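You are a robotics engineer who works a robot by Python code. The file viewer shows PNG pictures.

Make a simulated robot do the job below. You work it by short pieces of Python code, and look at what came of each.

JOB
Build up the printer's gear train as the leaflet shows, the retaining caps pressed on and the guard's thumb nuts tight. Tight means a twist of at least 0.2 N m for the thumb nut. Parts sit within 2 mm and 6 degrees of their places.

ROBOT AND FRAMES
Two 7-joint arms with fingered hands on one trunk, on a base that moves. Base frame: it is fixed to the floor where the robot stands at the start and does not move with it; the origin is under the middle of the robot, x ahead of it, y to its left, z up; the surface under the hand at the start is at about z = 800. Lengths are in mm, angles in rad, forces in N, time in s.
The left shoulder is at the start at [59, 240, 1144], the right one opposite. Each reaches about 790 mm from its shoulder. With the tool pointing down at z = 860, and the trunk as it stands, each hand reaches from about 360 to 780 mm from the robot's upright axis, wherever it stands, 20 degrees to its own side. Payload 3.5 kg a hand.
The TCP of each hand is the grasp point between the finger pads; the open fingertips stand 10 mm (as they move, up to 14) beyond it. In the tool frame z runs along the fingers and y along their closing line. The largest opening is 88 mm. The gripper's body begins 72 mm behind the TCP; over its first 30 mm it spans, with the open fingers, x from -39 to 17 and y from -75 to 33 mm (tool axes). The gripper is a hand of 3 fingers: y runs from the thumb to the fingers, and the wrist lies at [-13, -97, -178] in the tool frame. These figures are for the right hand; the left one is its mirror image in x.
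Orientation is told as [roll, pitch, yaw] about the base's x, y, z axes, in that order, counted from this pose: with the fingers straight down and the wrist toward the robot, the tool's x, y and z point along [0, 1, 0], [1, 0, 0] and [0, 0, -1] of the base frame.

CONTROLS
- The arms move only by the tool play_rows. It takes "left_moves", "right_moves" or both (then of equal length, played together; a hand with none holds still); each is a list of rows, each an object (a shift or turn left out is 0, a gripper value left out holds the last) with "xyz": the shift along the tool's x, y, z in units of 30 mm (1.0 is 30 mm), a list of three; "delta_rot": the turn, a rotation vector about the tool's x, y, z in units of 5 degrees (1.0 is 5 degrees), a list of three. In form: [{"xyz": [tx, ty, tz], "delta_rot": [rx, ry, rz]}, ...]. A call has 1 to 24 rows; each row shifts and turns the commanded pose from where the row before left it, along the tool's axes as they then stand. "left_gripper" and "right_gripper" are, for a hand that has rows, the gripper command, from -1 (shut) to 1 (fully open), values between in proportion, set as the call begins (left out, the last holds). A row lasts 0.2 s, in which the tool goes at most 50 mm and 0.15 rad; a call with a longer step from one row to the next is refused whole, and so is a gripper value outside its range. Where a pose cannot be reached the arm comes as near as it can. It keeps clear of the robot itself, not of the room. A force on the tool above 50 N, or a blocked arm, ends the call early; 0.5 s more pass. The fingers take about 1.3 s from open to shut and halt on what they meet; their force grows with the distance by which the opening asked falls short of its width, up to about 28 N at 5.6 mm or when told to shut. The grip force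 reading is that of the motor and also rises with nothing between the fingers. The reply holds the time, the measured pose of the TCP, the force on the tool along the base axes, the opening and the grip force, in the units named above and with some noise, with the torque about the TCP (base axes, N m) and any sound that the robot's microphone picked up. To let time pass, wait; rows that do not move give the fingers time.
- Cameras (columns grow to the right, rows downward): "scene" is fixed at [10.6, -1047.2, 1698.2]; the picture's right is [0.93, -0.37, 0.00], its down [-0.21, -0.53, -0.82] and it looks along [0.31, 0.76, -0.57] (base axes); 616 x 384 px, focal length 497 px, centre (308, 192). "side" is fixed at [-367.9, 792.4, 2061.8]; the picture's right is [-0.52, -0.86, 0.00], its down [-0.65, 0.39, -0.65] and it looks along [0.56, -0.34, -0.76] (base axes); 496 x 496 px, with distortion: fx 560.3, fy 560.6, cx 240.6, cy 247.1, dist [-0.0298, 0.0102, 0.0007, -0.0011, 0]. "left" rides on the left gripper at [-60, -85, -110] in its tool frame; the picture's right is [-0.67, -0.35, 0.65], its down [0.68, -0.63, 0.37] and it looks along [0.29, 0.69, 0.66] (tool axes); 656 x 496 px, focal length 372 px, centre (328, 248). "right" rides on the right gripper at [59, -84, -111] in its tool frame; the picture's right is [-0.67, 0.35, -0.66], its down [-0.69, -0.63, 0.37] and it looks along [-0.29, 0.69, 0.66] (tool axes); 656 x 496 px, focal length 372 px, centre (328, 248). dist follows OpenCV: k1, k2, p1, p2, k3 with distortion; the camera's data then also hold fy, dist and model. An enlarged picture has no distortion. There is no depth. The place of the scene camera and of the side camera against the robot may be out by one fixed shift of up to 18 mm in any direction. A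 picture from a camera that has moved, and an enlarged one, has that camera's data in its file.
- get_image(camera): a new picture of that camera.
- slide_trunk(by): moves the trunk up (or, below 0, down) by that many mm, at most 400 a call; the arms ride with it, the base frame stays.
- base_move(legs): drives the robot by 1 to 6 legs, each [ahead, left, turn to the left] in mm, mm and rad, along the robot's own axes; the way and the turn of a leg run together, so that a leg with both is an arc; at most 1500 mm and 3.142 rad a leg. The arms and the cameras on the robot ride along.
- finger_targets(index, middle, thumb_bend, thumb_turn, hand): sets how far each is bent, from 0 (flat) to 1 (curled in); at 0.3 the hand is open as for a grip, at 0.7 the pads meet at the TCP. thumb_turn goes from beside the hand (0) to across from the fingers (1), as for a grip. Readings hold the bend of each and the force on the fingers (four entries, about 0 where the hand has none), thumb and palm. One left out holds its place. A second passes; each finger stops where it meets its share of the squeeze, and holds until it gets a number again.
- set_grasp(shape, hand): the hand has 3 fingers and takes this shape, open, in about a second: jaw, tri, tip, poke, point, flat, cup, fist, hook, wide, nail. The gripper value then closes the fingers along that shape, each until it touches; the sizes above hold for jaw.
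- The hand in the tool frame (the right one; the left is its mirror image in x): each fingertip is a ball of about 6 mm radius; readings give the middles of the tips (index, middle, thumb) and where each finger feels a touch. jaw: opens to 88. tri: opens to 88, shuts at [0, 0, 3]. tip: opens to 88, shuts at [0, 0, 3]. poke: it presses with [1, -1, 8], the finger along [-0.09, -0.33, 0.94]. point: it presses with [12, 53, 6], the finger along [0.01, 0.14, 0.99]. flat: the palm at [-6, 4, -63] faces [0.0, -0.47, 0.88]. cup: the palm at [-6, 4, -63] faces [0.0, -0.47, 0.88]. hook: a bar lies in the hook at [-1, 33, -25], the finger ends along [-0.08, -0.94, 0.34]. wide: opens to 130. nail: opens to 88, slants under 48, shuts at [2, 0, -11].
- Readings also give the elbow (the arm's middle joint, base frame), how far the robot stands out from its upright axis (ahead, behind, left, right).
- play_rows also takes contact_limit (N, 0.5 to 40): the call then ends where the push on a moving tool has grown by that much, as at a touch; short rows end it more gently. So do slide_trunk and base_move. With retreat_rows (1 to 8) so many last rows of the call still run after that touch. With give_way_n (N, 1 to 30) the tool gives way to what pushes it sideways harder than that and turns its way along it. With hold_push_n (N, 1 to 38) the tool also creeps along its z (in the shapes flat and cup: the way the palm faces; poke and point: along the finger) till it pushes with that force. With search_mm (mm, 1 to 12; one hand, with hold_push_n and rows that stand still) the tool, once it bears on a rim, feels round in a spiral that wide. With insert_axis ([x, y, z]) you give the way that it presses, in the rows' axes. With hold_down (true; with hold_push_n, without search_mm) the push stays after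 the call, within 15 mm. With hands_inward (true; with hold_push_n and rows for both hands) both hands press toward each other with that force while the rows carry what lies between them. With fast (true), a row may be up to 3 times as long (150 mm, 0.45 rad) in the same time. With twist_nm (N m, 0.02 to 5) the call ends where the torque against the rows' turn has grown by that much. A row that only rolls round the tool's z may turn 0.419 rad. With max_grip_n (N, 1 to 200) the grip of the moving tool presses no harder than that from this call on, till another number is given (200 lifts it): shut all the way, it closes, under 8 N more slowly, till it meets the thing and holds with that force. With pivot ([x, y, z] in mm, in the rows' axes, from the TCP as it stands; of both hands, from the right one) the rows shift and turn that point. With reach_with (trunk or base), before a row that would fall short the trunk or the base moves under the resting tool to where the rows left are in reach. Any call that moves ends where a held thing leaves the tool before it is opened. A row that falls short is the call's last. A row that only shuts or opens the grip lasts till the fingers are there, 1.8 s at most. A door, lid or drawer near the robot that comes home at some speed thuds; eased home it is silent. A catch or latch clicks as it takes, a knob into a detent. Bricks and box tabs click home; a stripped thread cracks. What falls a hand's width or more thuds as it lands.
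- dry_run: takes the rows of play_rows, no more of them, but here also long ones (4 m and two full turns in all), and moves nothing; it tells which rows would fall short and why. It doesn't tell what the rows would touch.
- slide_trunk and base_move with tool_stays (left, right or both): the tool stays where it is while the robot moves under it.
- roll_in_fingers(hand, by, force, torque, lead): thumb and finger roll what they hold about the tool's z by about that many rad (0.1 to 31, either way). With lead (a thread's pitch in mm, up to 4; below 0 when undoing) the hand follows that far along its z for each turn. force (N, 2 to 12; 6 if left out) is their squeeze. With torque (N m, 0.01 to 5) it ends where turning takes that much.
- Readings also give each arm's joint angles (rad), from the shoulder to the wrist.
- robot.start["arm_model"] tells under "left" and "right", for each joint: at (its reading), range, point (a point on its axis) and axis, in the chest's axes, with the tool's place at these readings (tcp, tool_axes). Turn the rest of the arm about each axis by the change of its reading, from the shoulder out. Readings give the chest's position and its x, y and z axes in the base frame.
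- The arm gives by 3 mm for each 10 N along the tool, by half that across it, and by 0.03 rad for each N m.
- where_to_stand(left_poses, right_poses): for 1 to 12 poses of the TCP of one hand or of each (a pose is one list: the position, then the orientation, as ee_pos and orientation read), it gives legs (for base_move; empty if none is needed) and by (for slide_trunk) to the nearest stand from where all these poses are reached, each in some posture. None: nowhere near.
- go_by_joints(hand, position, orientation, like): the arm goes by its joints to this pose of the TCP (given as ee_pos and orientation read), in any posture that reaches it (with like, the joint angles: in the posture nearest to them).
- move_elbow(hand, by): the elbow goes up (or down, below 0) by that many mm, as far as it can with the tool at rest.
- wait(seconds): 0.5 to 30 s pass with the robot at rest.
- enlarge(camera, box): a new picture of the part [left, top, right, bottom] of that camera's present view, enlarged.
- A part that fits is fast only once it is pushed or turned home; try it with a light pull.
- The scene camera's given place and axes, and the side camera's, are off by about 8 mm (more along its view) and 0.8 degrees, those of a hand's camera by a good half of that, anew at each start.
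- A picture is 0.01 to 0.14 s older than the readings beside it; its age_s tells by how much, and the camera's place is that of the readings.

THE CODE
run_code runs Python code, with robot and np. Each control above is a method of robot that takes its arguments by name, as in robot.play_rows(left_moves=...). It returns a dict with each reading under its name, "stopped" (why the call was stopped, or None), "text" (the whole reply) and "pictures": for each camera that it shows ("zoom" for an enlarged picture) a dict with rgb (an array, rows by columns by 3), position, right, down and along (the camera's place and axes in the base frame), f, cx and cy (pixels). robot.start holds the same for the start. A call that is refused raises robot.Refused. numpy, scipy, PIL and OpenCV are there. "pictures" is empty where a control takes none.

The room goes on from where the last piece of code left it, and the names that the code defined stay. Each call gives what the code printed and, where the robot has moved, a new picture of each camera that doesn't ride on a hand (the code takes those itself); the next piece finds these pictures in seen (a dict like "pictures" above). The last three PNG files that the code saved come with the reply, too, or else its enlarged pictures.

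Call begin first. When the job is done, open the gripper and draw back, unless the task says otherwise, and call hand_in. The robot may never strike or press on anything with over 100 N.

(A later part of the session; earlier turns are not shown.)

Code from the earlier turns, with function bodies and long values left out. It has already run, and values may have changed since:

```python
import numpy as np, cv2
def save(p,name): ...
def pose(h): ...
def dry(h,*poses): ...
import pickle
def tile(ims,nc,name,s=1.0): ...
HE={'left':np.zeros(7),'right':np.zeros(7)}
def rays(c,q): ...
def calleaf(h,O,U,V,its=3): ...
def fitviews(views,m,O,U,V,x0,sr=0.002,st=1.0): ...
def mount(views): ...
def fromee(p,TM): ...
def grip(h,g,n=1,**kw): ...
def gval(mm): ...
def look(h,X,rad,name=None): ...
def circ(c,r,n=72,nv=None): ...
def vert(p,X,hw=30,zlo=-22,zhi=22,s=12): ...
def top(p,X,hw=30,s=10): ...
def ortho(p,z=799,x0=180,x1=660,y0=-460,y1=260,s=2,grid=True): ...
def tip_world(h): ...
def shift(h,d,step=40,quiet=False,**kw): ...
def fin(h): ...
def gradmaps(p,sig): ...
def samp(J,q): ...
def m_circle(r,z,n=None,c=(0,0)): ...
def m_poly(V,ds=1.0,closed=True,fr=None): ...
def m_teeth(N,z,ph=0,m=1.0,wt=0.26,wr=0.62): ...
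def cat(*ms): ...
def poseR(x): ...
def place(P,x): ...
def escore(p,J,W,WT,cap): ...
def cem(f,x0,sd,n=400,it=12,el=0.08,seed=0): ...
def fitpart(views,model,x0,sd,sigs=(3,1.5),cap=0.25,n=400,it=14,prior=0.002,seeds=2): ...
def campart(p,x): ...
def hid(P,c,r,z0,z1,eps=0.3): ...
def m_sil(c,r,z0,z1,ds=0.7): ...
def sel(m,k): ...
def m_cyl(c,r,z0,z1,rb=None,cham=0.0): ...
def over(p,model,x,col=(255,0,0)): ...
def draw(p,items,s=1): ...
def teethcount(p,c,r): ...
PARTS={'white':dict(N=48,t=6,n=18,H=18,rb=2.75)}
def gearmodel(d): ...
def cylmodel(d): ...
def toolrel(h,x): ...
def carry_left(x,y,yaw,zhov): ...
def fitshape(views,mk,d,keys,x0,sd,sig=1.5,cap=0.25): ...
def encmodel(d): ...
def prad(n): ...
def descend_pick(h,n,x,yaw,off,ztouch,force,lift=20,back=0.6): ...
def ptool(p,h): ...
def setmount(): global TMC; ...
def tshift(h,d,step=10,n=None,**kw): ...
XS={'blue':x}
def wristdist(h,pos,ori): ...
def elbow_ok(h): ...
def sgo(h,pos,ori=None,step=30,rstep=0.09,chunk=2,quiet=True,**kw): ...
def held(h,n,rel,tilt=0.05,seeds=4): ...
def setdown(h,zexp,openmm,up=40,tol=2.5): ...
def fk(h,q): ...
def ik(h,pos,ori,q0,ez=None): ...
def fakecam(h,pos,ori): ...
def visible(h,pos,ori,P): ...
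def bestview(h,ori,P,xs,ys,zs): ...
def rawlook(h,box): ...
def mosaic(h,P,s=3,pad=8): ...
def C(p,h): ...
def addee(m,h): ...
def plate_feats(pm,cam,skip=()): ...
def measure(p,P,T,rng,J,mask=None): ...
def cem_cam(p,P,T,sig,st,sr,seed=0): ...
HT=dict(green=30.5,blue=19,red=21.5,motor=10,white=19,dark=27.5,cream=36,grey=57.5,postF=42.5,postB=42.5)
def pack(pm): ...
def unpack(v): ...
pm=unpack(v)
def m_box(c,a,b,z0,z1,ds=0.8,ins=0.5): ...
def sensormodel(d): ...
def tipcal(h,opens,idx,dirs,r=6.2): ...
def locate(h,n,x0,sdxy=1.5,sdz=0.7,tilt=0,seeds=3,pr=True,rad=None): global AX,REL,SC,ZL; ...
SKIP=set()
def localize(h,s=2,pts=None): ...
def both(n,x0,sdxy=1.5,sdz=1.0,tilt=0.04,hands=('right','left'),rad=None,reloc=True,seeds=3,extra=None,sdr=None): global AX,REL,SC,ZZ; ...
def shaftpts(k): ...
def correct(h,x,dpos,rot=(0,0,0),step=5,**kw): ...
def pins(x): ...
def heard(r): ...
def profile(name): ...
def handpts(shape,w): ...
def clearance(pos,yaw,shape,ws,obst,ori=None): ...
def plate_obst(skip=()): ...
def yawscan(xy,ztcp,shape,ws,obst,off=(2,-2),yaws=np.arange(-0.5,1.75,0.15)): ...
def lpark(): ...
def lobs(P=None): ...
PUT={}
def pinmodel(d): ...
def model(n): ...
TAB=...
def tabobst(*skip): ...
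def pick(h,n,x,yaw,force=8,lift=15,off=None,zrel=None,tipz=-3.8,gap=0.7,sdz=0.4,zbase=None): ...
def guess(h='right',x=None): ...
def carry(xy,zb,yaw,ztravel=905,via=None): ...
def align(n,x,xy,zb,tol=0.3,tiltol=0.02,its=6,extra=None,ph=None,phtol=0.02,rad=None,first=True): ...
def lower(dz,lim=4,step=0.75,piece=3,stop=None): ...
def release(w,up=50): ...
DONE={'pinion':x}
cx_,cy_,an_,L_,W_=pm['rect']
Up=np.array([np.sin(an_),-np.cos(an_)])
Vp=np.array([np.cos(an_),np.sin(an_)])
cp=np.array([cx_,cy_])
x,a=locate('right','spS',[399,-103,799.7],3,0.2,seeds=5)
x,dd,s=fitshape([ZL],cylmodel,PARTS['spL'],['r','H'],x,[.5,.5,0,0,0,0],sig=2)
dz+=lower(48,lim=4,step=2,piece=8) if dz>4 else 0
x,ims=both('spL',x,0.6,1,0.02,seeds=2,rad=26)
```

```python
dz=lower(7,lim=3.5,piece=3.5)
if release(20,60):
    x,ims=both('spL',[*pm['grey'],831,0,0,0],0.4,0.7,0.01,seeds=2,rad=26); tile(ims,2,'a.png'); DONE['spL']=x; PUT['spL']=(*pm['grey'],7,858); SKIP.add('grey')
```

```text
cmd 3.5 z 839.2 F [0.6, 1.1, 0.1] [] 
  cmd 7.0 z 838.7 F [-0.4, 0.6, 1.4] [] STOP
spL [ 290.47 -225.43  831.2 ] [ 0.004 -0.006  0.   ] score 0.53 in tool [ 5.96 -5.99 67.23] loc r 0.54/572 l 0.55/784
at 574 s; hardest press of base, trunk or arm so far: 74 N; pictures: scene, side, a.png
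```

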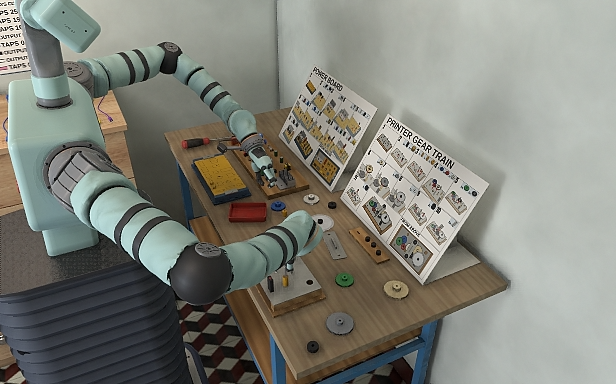

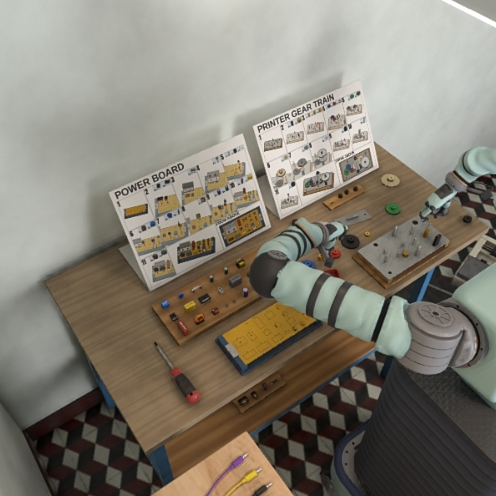

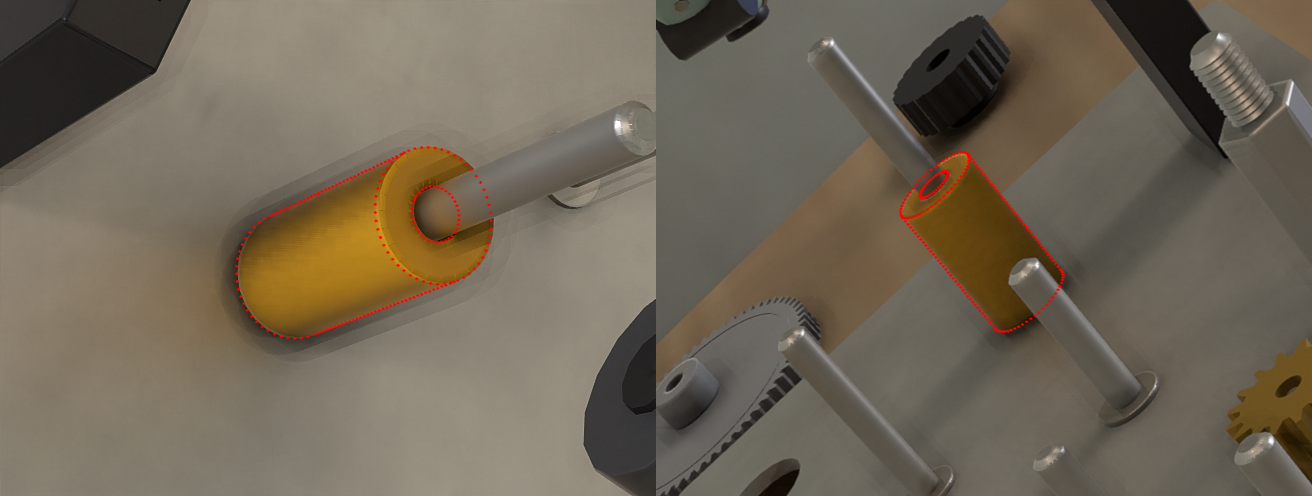

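```python
def hover(xy,yaw,z=865,ztravel=910,via=None):
    p=pose('right')[0]; ok=sgo('right',[p[0],p[1],max(p[2],ztravel)],None,chunk=5)
    for v in (via or []): ok=ok and sgo('right',[v[0],v[1],ztravel],[0,0,v[2]],chunk=4)
    return ok and sgo('right',[xy[0],xy[1],ztravel],[0,0,yaw],chunk=4) and sgo('right',[xy[0],xy[1],z],None,chunk=8,step=10,contact_limit=4)
grip('right',gval(22),2)
if hover(XS['spS2'],0.82,840):
    x,ims=pick('right','spS',XS['spS2'],0.82,force=6,zrel=-3.4,off=(2.3,-2.0),zbase=799.6,sdz=0.3)
    tile(ims,2,'a.png')
```

```text
spS [ 401.04 -102.16  800.41] [0. 0. 0.] score 0.62 in tool [ 3.91 -4.08 11.9 ] [-0.    -0.001]
before grip [ 2.05 -2.04 -3.54] score 0.71 [ 401.28 -101.17  800.24    0.      0.      0.  ]
F [0.0, -0.5, 0.0] open 8.1 tips [[2.5, 8.6, -9.4], [-6.7, -1.5, -49.2], [2.5, -12.4, -11.8]] f [4.7, 0.1, 0.0, 0.0, 4.7, 0.1] touch [[2.5, 5.8, -9.5], None, [2.9, -8.1, -12.0]]
spS [ 398.92 -101.26  816.6 ] [-0.034  0.067  0.   ] score 0.48 in tool [ 3.62 -3.06 -3.86] [-0.026  0.071]
tips [[2.5, 8.6, -9.4], [-6.7, -1.5, -49.2], [2.5, -12.4, -11.8]] f [4.8, 0.1, 0.0, 0.1, 4.7, 0.0] touch [[1.9, 4.9, -10.0], None, [3.3, -8.1, -11.6]]
at 588 s; hardest press of base, trunk or arm so far: 74 N; pictures: scene, side, a.png
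```

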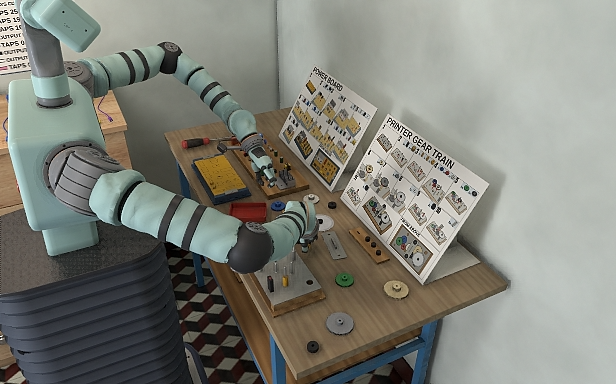

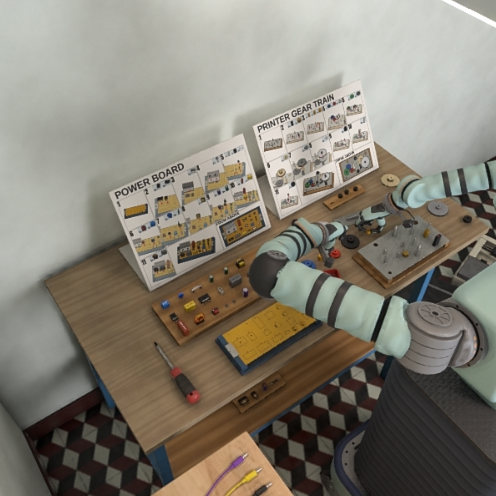

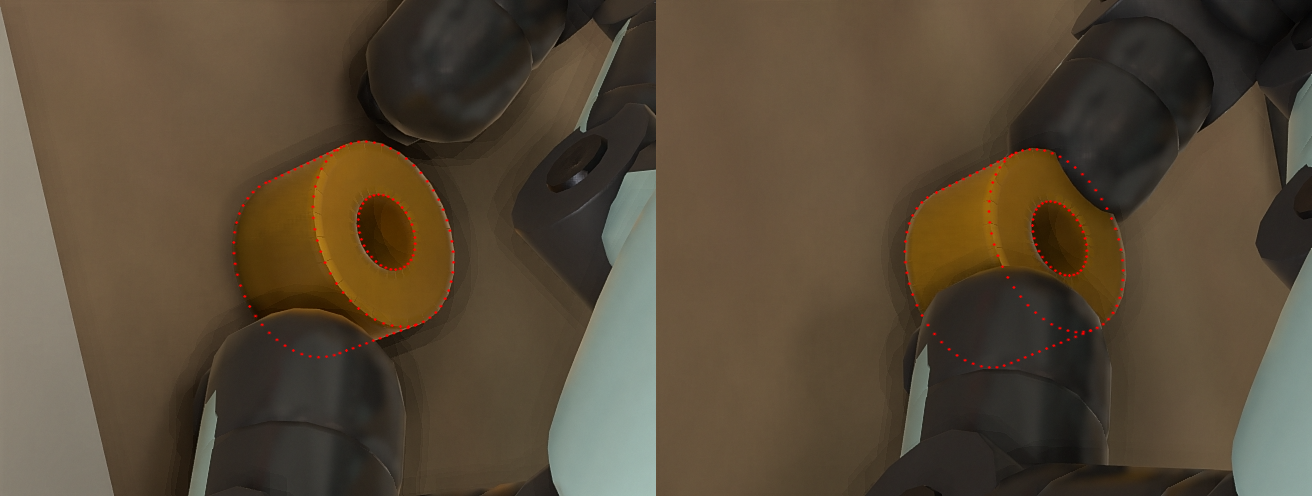

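```python
def good(x,xy,tol=0.6): return x is not None and np.hypot(*(x[:2]-np.array(xy[:2])))<tol and np.abs(x[3:5]).max()<0.035
del TAB['spS2']
if carry(pm['dark'],866,0.7,ztravel=890):
    x,ims=align('spS',guess(),pm['dark'],859.5,extra=shaftpts('dark'),tol=0.45,tiltol=0.025)
    if good(x,pm['dark']):
        dz=lower(6,lim=3.5)
        if dz>4: dz+=lower(x[2]-dz-833.5,lim=3.5,step=2,piece=8)
        print(dz,fin('right')); x[2]-=dz
        x,ims2=both('spS',x,0.6,1,0.02,seeds=2); ims+=ims2
    tile(ims,2,'a.png')
```

```text
tips [[2.5, 8.6, -9.4], [-7.1, -2.8, -45.8], [2.0, -13.2, -10.6]] f [2.7, 0.1, 0.0, 0.0, 2.7, 0.1] touch [[2.9, 4.7, -10.2], None, [3.5, -8.3, -11.4]]
spS [ 286.47 -174.99  864.76] [0.012 0.02  0.   ] score 0.50 in tool [ 3.51 -2.91 -3.58] loc r 0.56/552 l 0.56/736
spS [ 285.07 -173.74  859.16] [ 0.007 -0.013  0.   ] score 0.51 in tool [ 3.49 -2.98 -3.74] loc r 0.57/548 l 0.57/736
spS [ 285.37 -173.7   858.96] [ 0.005 -0.012  0.   ] score 0.53 in tool [ 3.47 -2.96 -3.68] loc r 0.57/548 l 0.57/736
spS [ 283.98 -173.39  859.82] [ 0.005 -0.016  0.   ] score 0.52 in tool [ 3.48 -3.01 -3.78] loc r 0.55/545 l 0.57/736
left over [-0.3  -0.04  0.32] [ 0.005 -0.016]
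  cmd 3.0 z 853.2 F [0.0, -0.1, -0.5] [] 
  cmd 6.0 z 850.6 F [0.1, -0.5, 0.6] [] 
  cmd 8.0 z 841.4 F [0.1, -1.6, 0.4] [] 
  cmd 16.0 z 833.7 F [1.1, -0.9, 0.3] [] 
  cmd 20.7 z 829.5 F [-0.8, -2.0, 0.6] [] 
26.700000000000045 tips [[4.0, 10.0, -9.8], [-7.0, -3.1, -44.8], [1.9, -13.1, -11.5]] f [2.0, 0.0, 0.0, 0.0, 3.9, 0.1] touch [[2.8, 3.8, -10.0], None, [2.1, -8.7, -10.5]]
spS [ 284.5 -173.   833.3] [ 0.014 -0.001  0.   ] score 0.34 in tool [ 2.68 -2.99 -3.88] loc r 0.56/519 l 0.54/736
at 602 s; hardest press of base, trunk or arm so far: 74 N; pictures: scene, side, a.png
```

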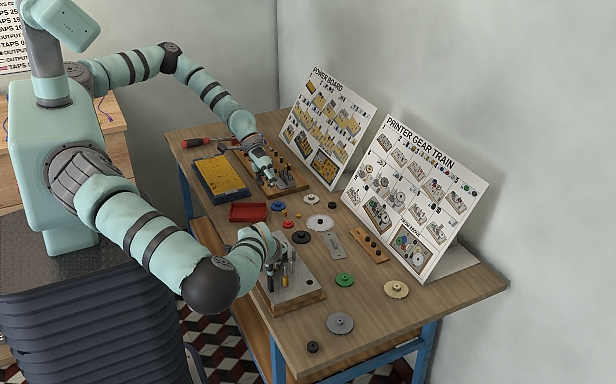

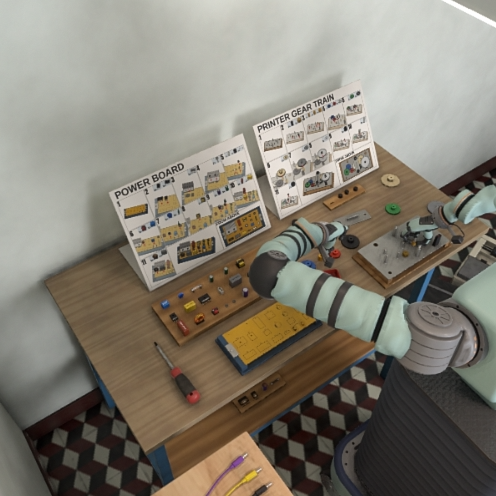

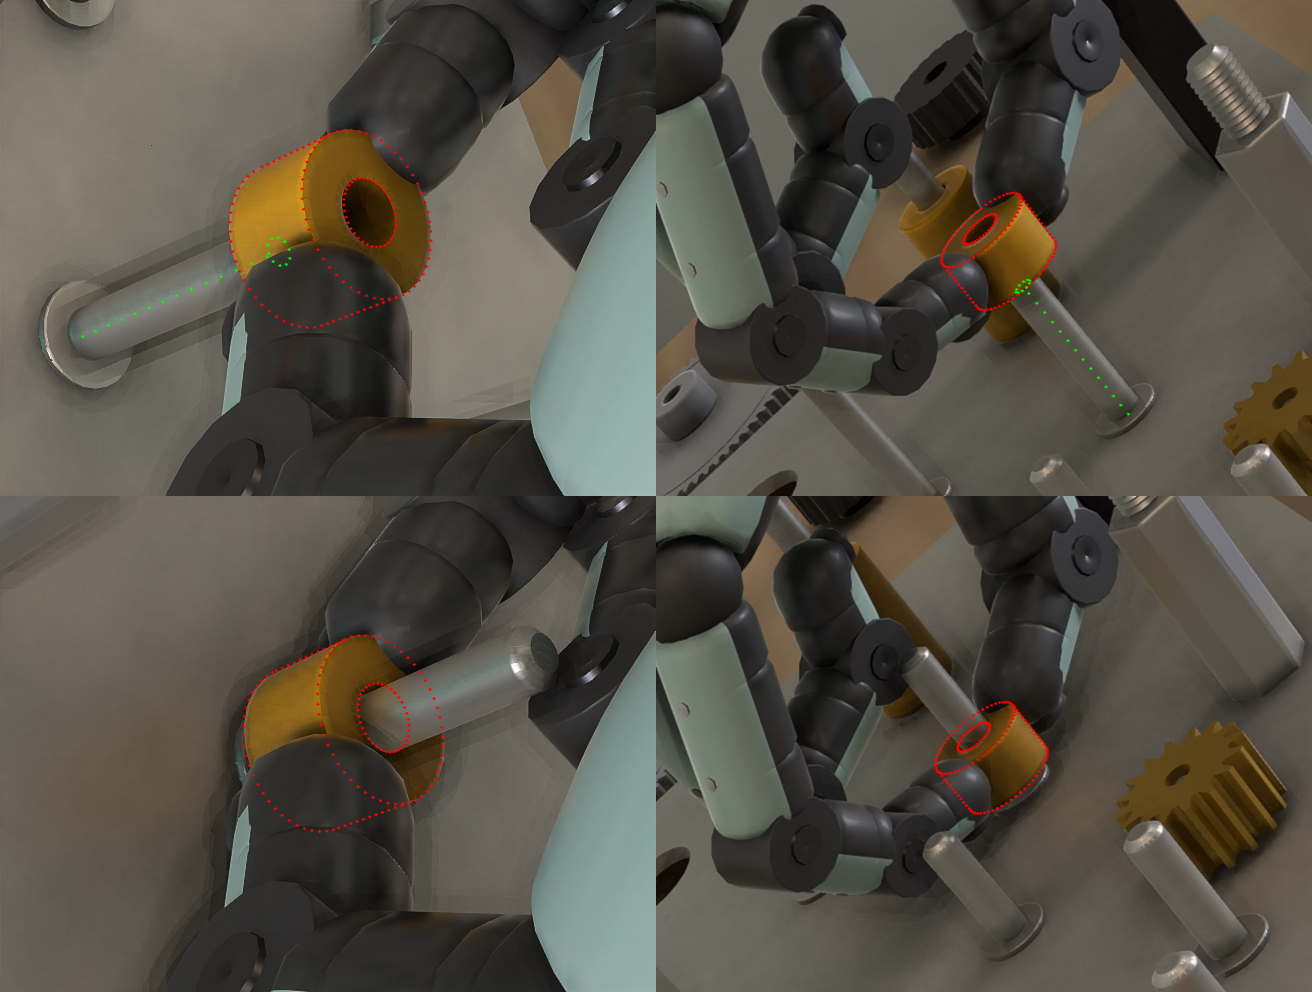

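```python
ims=[]
if release(19,45):
    x,im=both('spS',[*pm['dark'],831,0,0,0],0.4,0.7,0.01,seeds=2); ims+=im; DONE['spS_dark']=x; PUT['spSd']=(*pm['dark'],7,840); SKIP.add('dark')
    grip('right',gval(23),2)
    if lpark() and hover(XS['spM'],0.35,850,ztravel=900):
        x,im=pick('right','spM',XS['spM'],0.35,force=7,zrel=-0.5,off=(2.8,-2.2),zbase=799.6,sdz=0.3); ims+=im
tile(ims,2,'a.png')
```

```text
spS [ 284.16 -173.1   831.14] [ 0.    -0.007  0.   ] score 0.56 in tool [ 2.32 -4.41 43.48] loc r 0.57/552 l 0.57/736
spM [396.63  75.49 799.3 ] [0. 0. 0.] score 0.59 in tool [ 4.27 -2.19 19.51] [0.005 0.   ]
before grip [ 2.69 -2.61 -0.75] score 0.59 [396.53  75.69 799.53   0.     0.     0.  ]
F [0.9, 0.7, 0.0] open 8.0 tips [[3.2, 8.8, -9.4], [-6.6, -2.3, -49.3], [2.5, -12.9, -11.9]] f [5.2, 0.0, 0.1, 0.0, 5.2, 0.0] touch [[2.4, 3.7, -10.1], None, [2.7, -7.2, -10.8]]
spM [397.71  75.08 815.71] [0.001 0.064 0.   ] score 0.60 in tool [ 3.15 -2.2  -1.07] [-0.017  0.061]
tips [[3.2, 8.8, -9.4], [-6.6, -2.3, -49.3], [2.5, -12.9, -11.9]] f [5.2, 0.1, 0.1, 0.1, 5.2, 0.0] touch [[2.2, 3.7, -11.0], None, [1.8, -7.6, -11.2]]
at 625 s; hardest press of base, trunk or arm so far: 74 N; pictures: scene, side, a.png
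```

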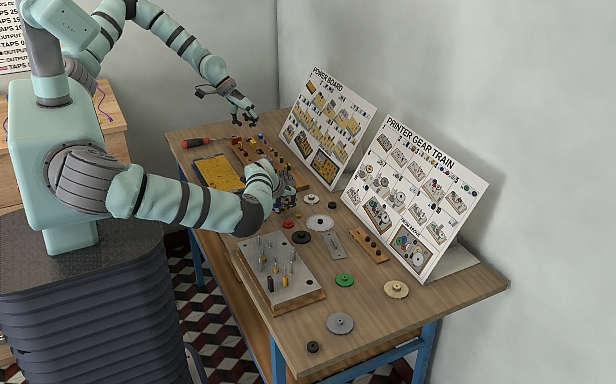

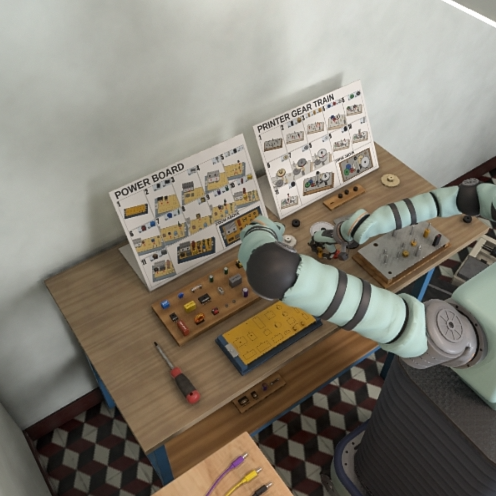

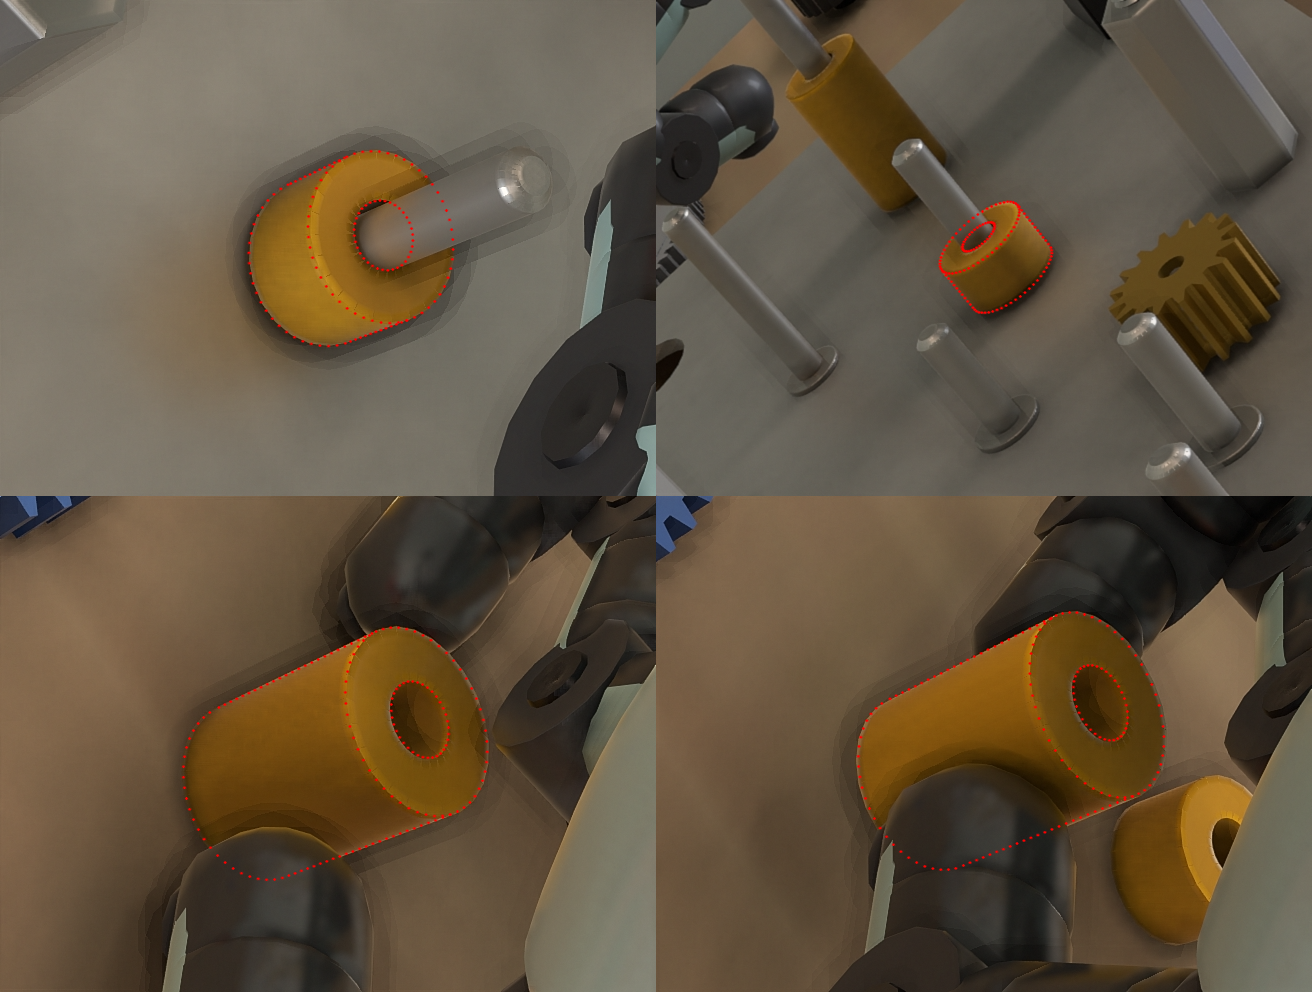

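```python
def spacer_on(n,k,yaw,ztravel=895,via=None):
    ims=[]; zt=830+HT[k]
    if not carry(pm[k],zt+8,yaw,ztravel=ztravel,via=via): return None,ims
    x,ims=align(n,guess(),pm[k],zt+2,extra=shaftpts(k),tol=0.45,tiltol=0.025)
    if not good(x,pm[k]): return None,ims
    dz=lower(6,lim=3.5)
    if dz<4: return None,ims
    dz+=lower(x[2]-dz-832.5,lim=3.5,step=2,piece=10)
    print(dz,fin('right'))
    if x[2]-dz>836: return None,ims
    if not release(19,45): return None,ims
    x,im=both(n,[*pm[k],831,0,0,0],0.4,0.7,0.01,seeds=2); SKIP.add(k); PUT['sp'+k]=(*pm[k],7,831+PARTS[n]['H']); DONE['sp'+k]=x
    return x,ims+im
del TAB['spM']
x,ims=spacer_on('spM','cream',0.1,via=[(400,-150,0.1)]); tile(ims,2,'a.png',0.8)
```

```text
tips [[2.3, 6.4, -10.6], [-6.6, -2.3, -49.3], [2.5, -12.9, -11.9]] f [5.8, 0.1, 0.0, 0.0, 5.8, 0.0] touch [[2.4, 3.6, -10.1], None, [1.7, -8.8, -11.2]]
spM [ 315.72 -192.74  874.52] [0.026 0.027 0.   ] score 0.42 in tool [ 4.53 -4.46 -3.51] loc r 0.64/304 l 0.56/688
spM [ 318.35 -193.91  867.57] [0.003 0.013 0.   ] score 0.61 in tool [ 4.43 -4.05 -2.98] loc r 0.62/280 l 0.56/688
spM [ 316.86 -192.56  867.56] [0.003 0.005 0.   ] score 0.44 in tool [ 4.47 -4.32 -3.32] loc r 0.62/285 l 0.57/688
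spM [ 318.9  -192.92  868.22] [0.015 0.031 0.   ] score 0.62 in tool [ 4.5  -4.06 -2.84] loc r 0.61/285 l 0.56/688
spM [ 318.44 -193.11  867.31] [0.01  0.029 0.   ] score 0.61 in tool [ 4.13 -3.95 -2.48] loc r 0.61/281 l 0.56/688
spM [ 317.67 -193.89  867.88] [ 0.002 -0.005  0.   ] score 0.63 in tool [ 3.99 -3.93 -2.32] loc r 0.63/271 l 0.57/688
spM [ 318.2  -193.63  868.01] [ 0.003 -0.007  0.   ] score 0.65 in tool [ 3.99 -3.83 -2.28] loc r 0.62/270 l 0.56/688
left over [ 0.39 -0.31  0.01] [ 0.003 -0.007]
  cmd 3.0 z 863.8 F [-0.2, 0.4, 0.0] [] 
  cmd 6.0 z 862.9 F [-0.1, 0.9, 0.8] [] 
  cmd 10.0 z 851.2 F [-0.2, 1.1, -0.6] [] 
  cmd 20.0 z 840.4 F [2.0, 0.6, 0.2] [] 
  cmd 30.0 z 830.8 F [1.8, 0.9, 0.5] [] 
  cmd 31.5 z 830.5 F [1.0, 0.9, 0.4] [] 
36.39999999999998 tips [[3.3, 7.3, -10.9], [-6.6, -2.3, -49.3], [1.6, -12.1, -11.3]] f [8.4, 0.0, 0.1, 0.0, 6.3, 0.1] touch [[1.9, 5.4, -8.9], None, [2.1, -7.7, -9.9]]
spM [ 317.49 -193.3   831.19] [-0.007 -0.01   0.   ] score 0.56 in tool [ 6.02 -7.2  42.95] loc r 0.58/272 l 0.56/688
at 651 s; hardest press of base, trunk or arm so far: 74 N; pictures: scene, side, a.png
```

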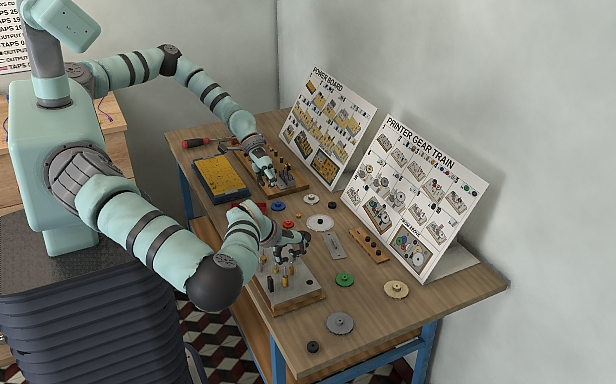

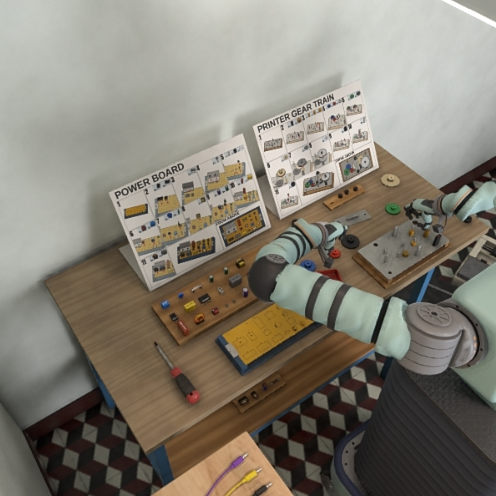

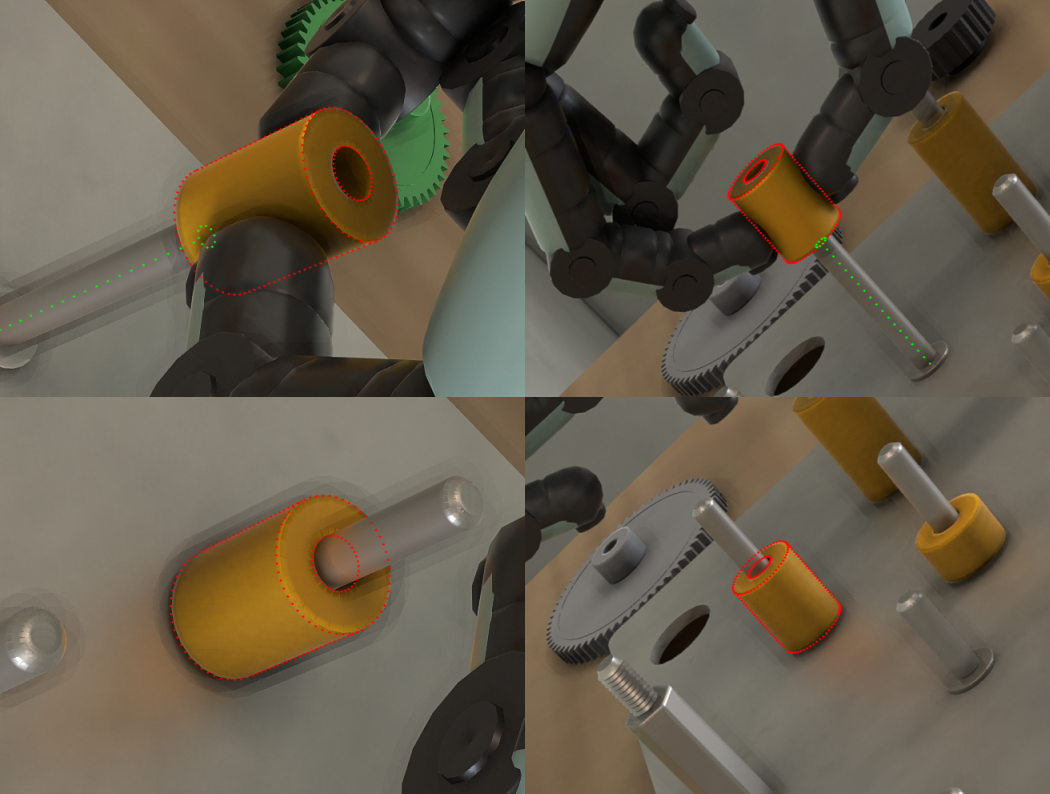

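```python
yawscan(TAB['spS1'],796.5,'nail',(8,22),tabobst('spS1'))
grip('right',gval(22),2); ims=[]
if lpark() and hover(TAB['spS1'],1.25,845,ztravel=905,via=[(400,-100,0.5)]):
    x,a=locate('right','spS',[*TAB['spS1'][:2],799.7],2.5,0.2,seeds=5)
    x,ims=pick('right','spS',x,1.25,force=6,zrel=-3.4,off=(2.9,-2.2),zbase=799.6,sdz=0.3)
    if x is not None:
        del TAB['spS1']
        x,im=spacer_on('spS','green',0.6,ztravel=885); ims+=im
tile(ims,3,'a.png',0.7)
```

```text
-0.50:0.5(enc) -0.35:0.9(enc) -0.20:2.4(enc) -0.05:3.9(red) 0.10:0.1(red) 0.25:-1.5(red) 0.40:-2.2(red) 0.55:-2.2(red) 0.70:-1.9(red) 0.85:-0.8(red) 1.00:2.2(red) 1.15:6.7(red) 1.30:11.5(red) 1.45:10.2(enc) 1.60:6.4(enc)
spS [432.82  52.61 799.81] [0. 0. 0.] score 0.86 in tool [ 0.48  0.99 42.89] [0.002 0.001]
spS [433.59  53.17 800.09] [0. 0. 0.] score 0.65 in tool [ 3.86 -1.68 12.89] [0.001 0.008]
before grip [ 2.78 -2.17 -2.91] score 0.69 [433.36  52.95 800.45   0.     0.     0.  ]
F [0.2, -0.4, -0.3] open 7.1 tips [[2.4, 9.3, -10.0], [-8.2, -3.1, -47.8], [1.9, -12.1, -11.3]] f [5.2, 0.0, 0.1, 0.0, 5.5, 0.0] touch [[1.7, 5.6, -9.6], None, [2.1, -7.3, -11.6]]
spS [429.33  52.43 814.56] [-0.035  0.038  0.   ] score 0.44 in tool [ 3.17 -2.63 -3.02] [-0.023  0.053]
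tips [[2.8, 8.0, -10.1], [-8.2, -3.1, -47.8], [1.9, -12.1, -11.3]] f [5.2, 0.1, 0.0, 0.0, 5.4, 0.0] touch [[2.7, 4.6, -9.9], None, [1.7, -8.1, -10.8]]
tips [[2.8, 8.0, -10.1], [-8.2, -3.1, -47.8], [1.9, -12.1, -11.3]] f [5.2, 0.0, 0.0, 0.1, 5.2, 0.0] touch [[2.7, 4.5, -10.0], None, [1.9, -7.2, -11.0]]
spS [275.39 -58.5  867.98] [-0.01   0.055  0.   ] score 0.54 in tool [ 3.34 -3.31 -3.71] loc r 0.72/202 l 0.38/640
spS [273.93 -58.15 863.63] [-0.014  0.009  0.   ] score 0.50 in tool [ 3.36 -3.33 -3.7 ] loc r 0.70/189 l 0.41/640
spS [275.41 -59.22 862.34] [-0.012  0.009  0.   ] score 0.51 in tool [ 3.34 -3.3  -3.68] loc r 0.71/208 l 0.40/640
left over [ 0.11 -0.11 -0.16] [-0.012  0.009]
  cmd 3.0 z 856.7 F [-0.7, -0.2, 0.6] [] 
  cmd 6.0 z 853.8 F [0.2, 0.4, 0.0] [] 
  cmd 10.0 z 844.1 F [-0.4, -0.2, 0.0] [] 
  cmd 20.0 z 834.1 F [-0.1, 0.2, -0.2] [] 
  cmd 24.9 z 829.5 F [-0.1, -0.4, 0.5] [] 
29.200000000000045 tips [[2.8, 8.0, -10.1], [-8.5, -1.9, -49.0], [3.4, -12.2, -11.1]] f [5.3, 0.0, 0.1, 0.1, 5.5, 0.0] touch [[2.0, 3.4, -10.2], None, [3.4, -8.4, -9.4]]
spS [275.46 -58.72 830.98] [-0.003  0.005  0.   ] score 0.59 in tool [ 5.41 -5.45 41.8 ] loc r 0.62/217 l 0.42/640
at 693 s; hardest press of base, trunk or arm so far: 74 N; pictures: scene, side, a.png
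```

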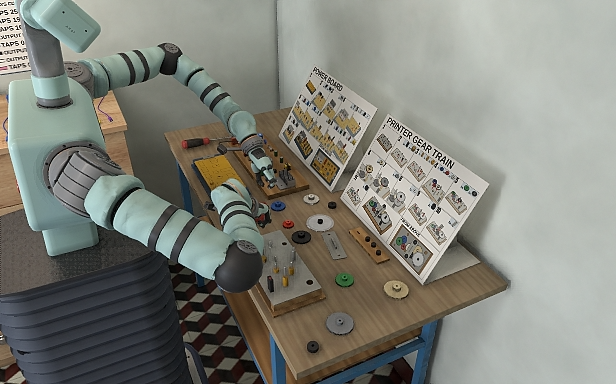

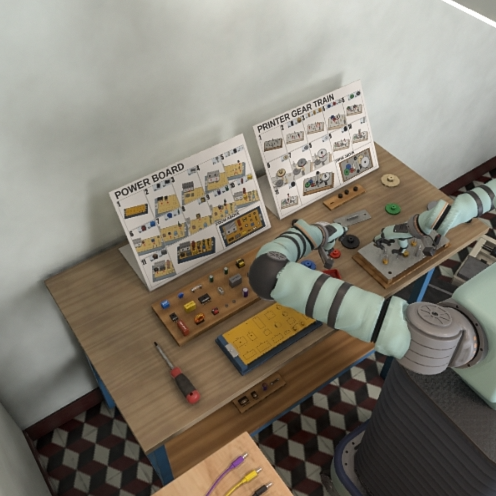

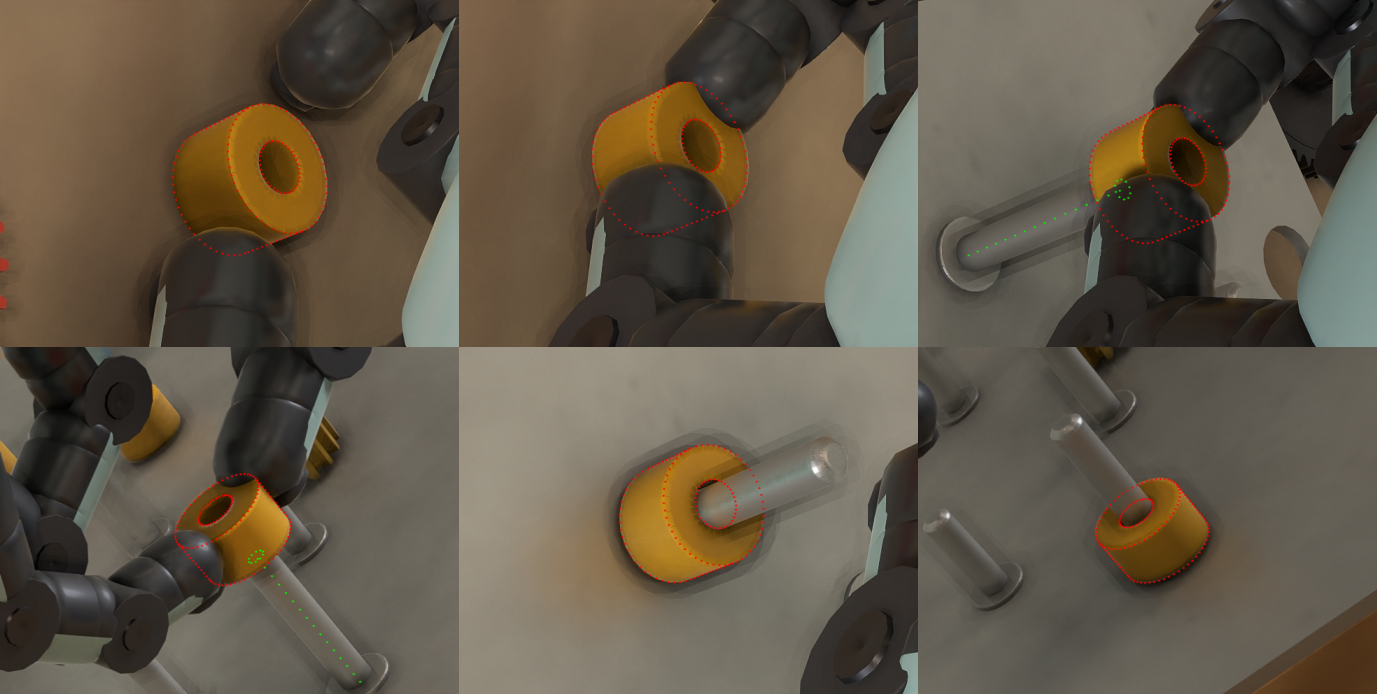

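```python
pickle.dump(dict(pm=pm,HE=HE,HT=HT,DONE=DONE,TMC=TMC,TAB=TAB,PUT=PUT),open('state.pkl','wb'))
grip('right',gval(27),2)
lpark(); hover((388,28),0.5,850,ztravel=895)
PARTS['red']=dict(N=32,t=6,rh=7.5,H=15,rb=2.75)
z=look('right',[388,28,806],26); c=[388,28]
x,s=fitpart([z],lambda p,x:m_teeth(32,6),[388,28,799.7,0,0,0],[2,2,0.2,0,0,0.06],seeds=5,sigs=(4,2,1.2)); print(x,s)
x,dd,s=fitshape([z],gearmodel,PARTS['red'],['rh','H'],x,[.2,.2,0.3,0,0,0.005],sig=3); x,dd,s=fitshape([z],gearmodel,dd|{'N':32},['rh','H'],x,[.1,.1,0.2,0,0,0.003]) if False else (x,dd,s); print(x,dd,s)
save(over(z,gearmodel(dd|{'N':32}),x),'a.png'); XS['red']=x
yawscan(x,802.6,'nail',(10,26),tabobst('red'))
for k in('red','blue','white'): print(k); yawscan(pm[k],834,'nail',(11,26),plate_obst([k]),yaws=np.arange(-0.4,1.75,0.15))
```

```text
[389.29630558  26.43622678 799.58272922   0.           0.          -0.10277763] 0.8592155854731109
[389.90165949  26.39177684 798.72196089   0.           0.          -0.1033051 ] {'N': 32.0, 't': 6.0, 'rh': 7.52, 'H': 14.18, 'rb': 2.75} 0.8168267664043973
-0.50:17.5(enc) -0.35:16.3(enc) -0.20:16.1(enc) -0.05:16.8(enc) 0.10:18.6(enc) 0.25:17.4(wood0) 0.40:13.3(wood0) 0.55:10.3(wood0) 0.70:8.8(wood0) 0.85:9.0(wood0) 1.00:10.8(wood0) 1.15:12.5(dark) 1.30:8.9(dark) 1.45:6.5(dark) 1.60:5.3(dark)
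red
-0.40:10.0(pinion) -0.25:10.2(pinion) -0.10:8.7(pinion) 0.05:7.1(pinion) 0.20:5.6(pinion) 0.35:3.5(blue) 0.50:-2.0(blue) 0.65:-6.3(blue) 0.80:-5.4(blue) 0.95:-4.2(pinion) 1.10:-4.2(pinion) 1.25:-4.2(pinion) 1.40:-5.1(green) 1.55:-7.0(green) 1.70:-4.0(pinion)
blue
-0.40:-4.0(green) -0.25:0.7(green) -0.10:4.0(spgreen) 0.05:7.1(spgreen) 0.20:7.4(red) 0.35:2.1(red) 0.50:-3.5(red) 0.65:-8.0(red) 0.80:-6.1(red) 0.95:-0.5(red) 1.10:5.0(red) 1.25:9.8(red) 1.40:13.2(white) 1.55:13.5(white) 1.70:10.7(spgreen)
white
-0.40:-3.2(pinion) -0.25:-7.0(postBhex) -0.10:-7.0(postBhex) 0.05:-2.3(postBhex) 0.20:-3.0(postFhex) 0.35:-4.4(postFhex) 0.50:-2.3(postFhex) 0.65:2.0(postFhex) 0.80:5.3(spSd) 0.95:1.3(dark) 1.10:-3.6(dark) 1.25:-8.3(dark) 1.40:-6.7(dark) 1.55:-1.5(dark) 1.70:3.2(dark)
at 704 s; hardest press of base, trunk or arm so far: 74 N; pictures: scene, side, a.png
```

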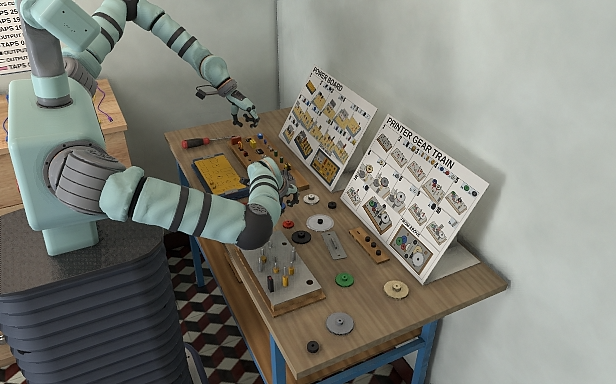

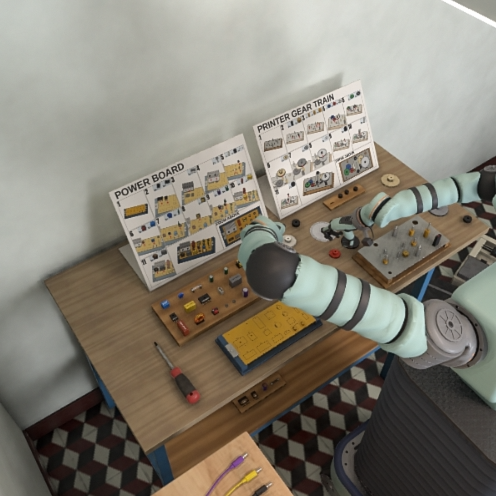

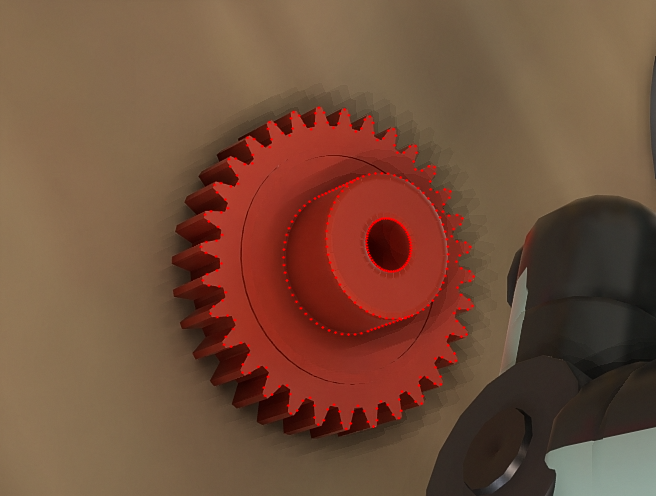

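```python
PARTS['red'].update(H=14)
def mesh_err(xB,NB,cB,phA,NA,cA):
    "turn to give B so that its teeth fall into A's gaps"
    al=np.arctan2(cB[1]-cA[1],cB[0]-cA[0]); fA=((al-phA)*NA/(2*np.pi))%1; pB=2*np.pi/NB
    want=al+np.pi-(0.5-fA)*pB; return (want-xB[5]+pB/2)%pB-pB/2
x,ims=pick('right','red',XS['red'],0.25,force=7,zrel=2.6,off=(2.8,-2.2),zbase=None,sdz=0.5)
if x is not None:
    for k in('red','redhub'): TAB.pop(k)
    ph0=x[5]
    if carry(pm['red'],860,0.0,ztravel=885):
        x=guess(); x[5]=ph0-0.25
        f=lambda x: mesh_err(x,32,pm['red'],DONE['pinion'][5],16,pm['motor'])
        x,im=align('red',x,pm['red'],853.5,extra=shaftpts('red'),tol=0.45,ph=f,phtol=0.012); ims+=im; print('mesh error',f(x))
tile(ims,2,'a.png',0.8)
```

```text
red [390.27  27.22 800.17] [ 0.     0.    -0.101] score 0.61 in tool [ 4.56 -2.71 15.43] [ 0.005 -0.006]
before grip [ 2.54 -1.96  2.75] score 0.65 [390.08  28.15 800.35   0.     0.    -0.1 ]
F [0.5, -0.3, 0.9] open 9.6 tips [[3.1, 9.8, -9.5], [-7.8, -2.4, -49.4], [1.8, -12.9, -11.5]] f [5.6, 0.1, 0.0, 0.1, 5.5, 0.1] touch [[1.8, 6.1, -8.7], None, [3.2, -9.2, -10.8]]
red [389.48  29.26 814.53] [ 0.017  0.065 -0.072] score 0.44 in tool [ 3.68 -2.34  2.91] [-0.029  0.056]
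tips [[3.1, 9.8, -9.5], [-7.8, -2.4, -49.4], [1.8, -12.9, -11.5]] f [5.3, 0.1, 0.0, 0.1, 5.3, 0.0] touch [[2.4, 5.8, -9.3], None, [3.1, -7.7, -11.0]]
tips [[3.2, 9.1, -10.7], [-7.8, -2.4, -49.4], [3.4, -13.1, -11.8]] f [5.5, 0.1, 0.0, 0.0, 5.7, 0.0] touch [[2.3, 5.5, -9.6], None, [3.5, -9.6, -11.5]]
red [ 270.68 -101.74  861.09] [ 0.043  0.037 -0.389] score 0.49 in tool [ 3.78 -3.42  2.29] loc r 0.68/345 l 0.53/592
red [ 272.1  -101.79  853.63] [-0.005 -0.004 -0.44 ] score 0.49 in tool [ 3.77 -3.41  2.31] loc r 0.71/324 l 0.47/592
left over [0.29 0.02 0.13] [-0.005 -0.004]
mesh error 0.00417533176492213
at 720 s; hardest press of base, trunk or arm so far: 74 N; pictures: scene, side, a.png
```

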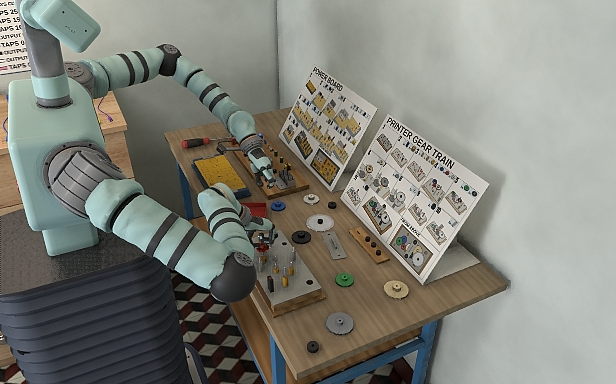

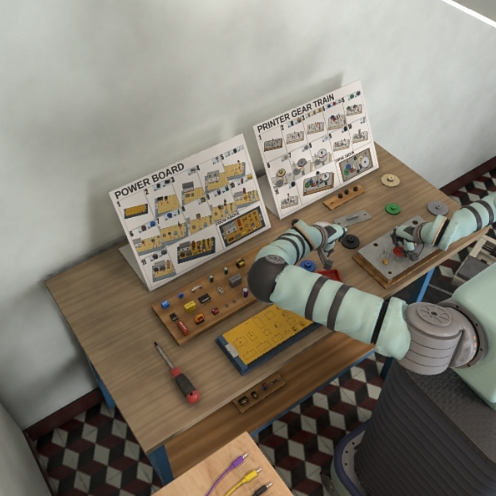

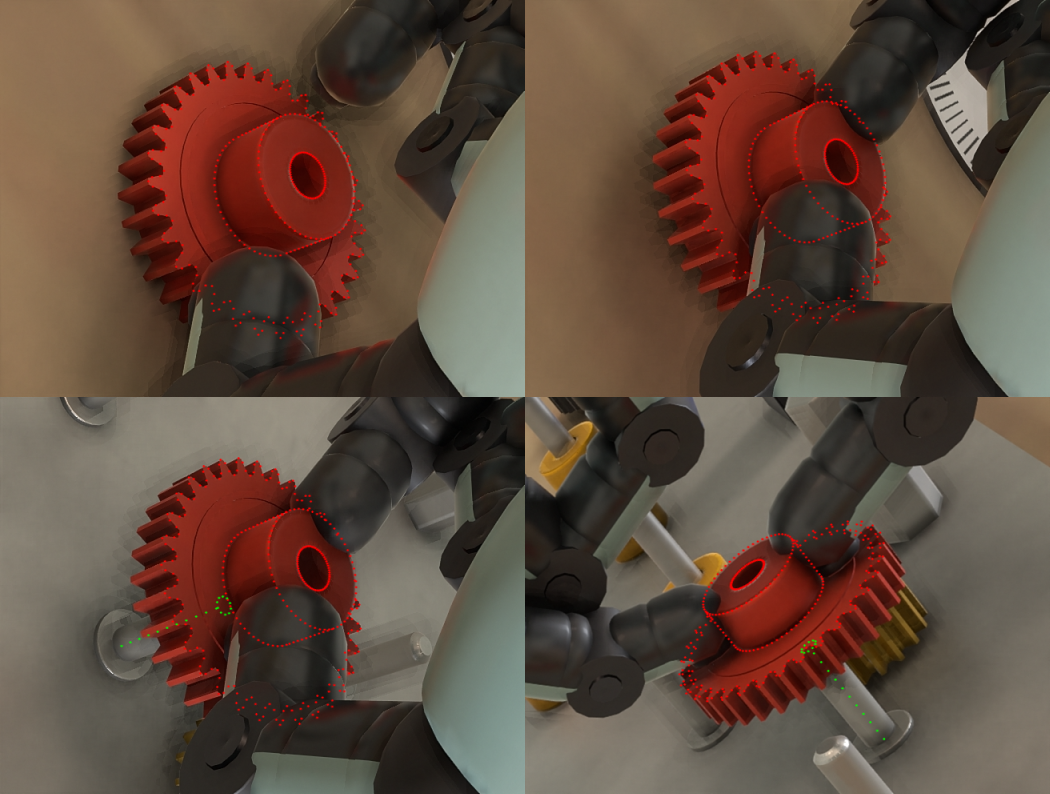

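```python
dz=lower(9.5,lim=3.5,piece=5); x[2]-=dz
x,im=both('red',x,0.6,0.8,0.02,seeds=2); print('mesh error',f(x))
if abs(f(x))>0.012:
    x=correct('right',x,[0,0,0],[0,0,f(x)]); x,im=both('red',x,0.6,0.8,0.02,seeds=2); print('mesh error',f(x))
dz=lower(x[2]-830.5,lim=3,piece=3); x[2]-=dz; print(fin('right'))
x,im2=both('red',x,0.6,1,0.02,seeds=2); print('mesh error',f(x)); tile(im+im2,2,'a.png',0.8)
```

```text
cmd 5.0 z 851.6 F [0.8, 0.1, -0.4] [] 
  cmd 9.5 z 846.4 F [1.1, 0.9, 1.0] [] 
red [ 271.63 -101.56  844.15] [ 0.069 -0.019 -0.453] score 0.43 in tool [ 4.91 -3.21  2.03] loc r 0.71/315 l 0.44/592
mesh error 0.017106468808722464
red [ 271.75 -101.46  843.68] [ 0.074 -0.037 -0.445] score 0.47 in tool [ 5.35 -3.01  2.41] loc r 0.71/319 l 0.44/592
mesh error 0.009510204304822412
  cmd 3.0 z 844.9 F [1.3, -0.2, 0.3] [] 
  cmd 6.0 z 841.1 F [0.8, 1.2, -0.3] [] 
  cmd 9.0 z 840.1 F [1.2, 0.8, 1.0] [] 
  cmd 12.0 z 837.0 F [-0.2, -0.1, 0.1] [] 
  cmd 13.2 z 834.3 F [0.7, -0.6, -0.1] [] 
tips [[2.5, 8.8, -11.2], [-7.8, -2.4, -49.4], [2.4, -13.5, -11.8]] f [5.9, 0.1, 0.0, 0.1, 6.0, 0.1] touch [[3.5, 5.1, -9.7], None, [3.1, -8.2, -10.8]]
red [ 272.2  -101.58  832.25] [ 0.019  0.003 -0.509] score 0.36 in tool [ 5.19 -3.22  2.1 ] loc r 0.77/314 l 0.44/592
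mesh error 0.07346830552264627
at 729 s; hardest press of base, trunk or arm so far: 74 N; pictures: scene, side, a.png
```

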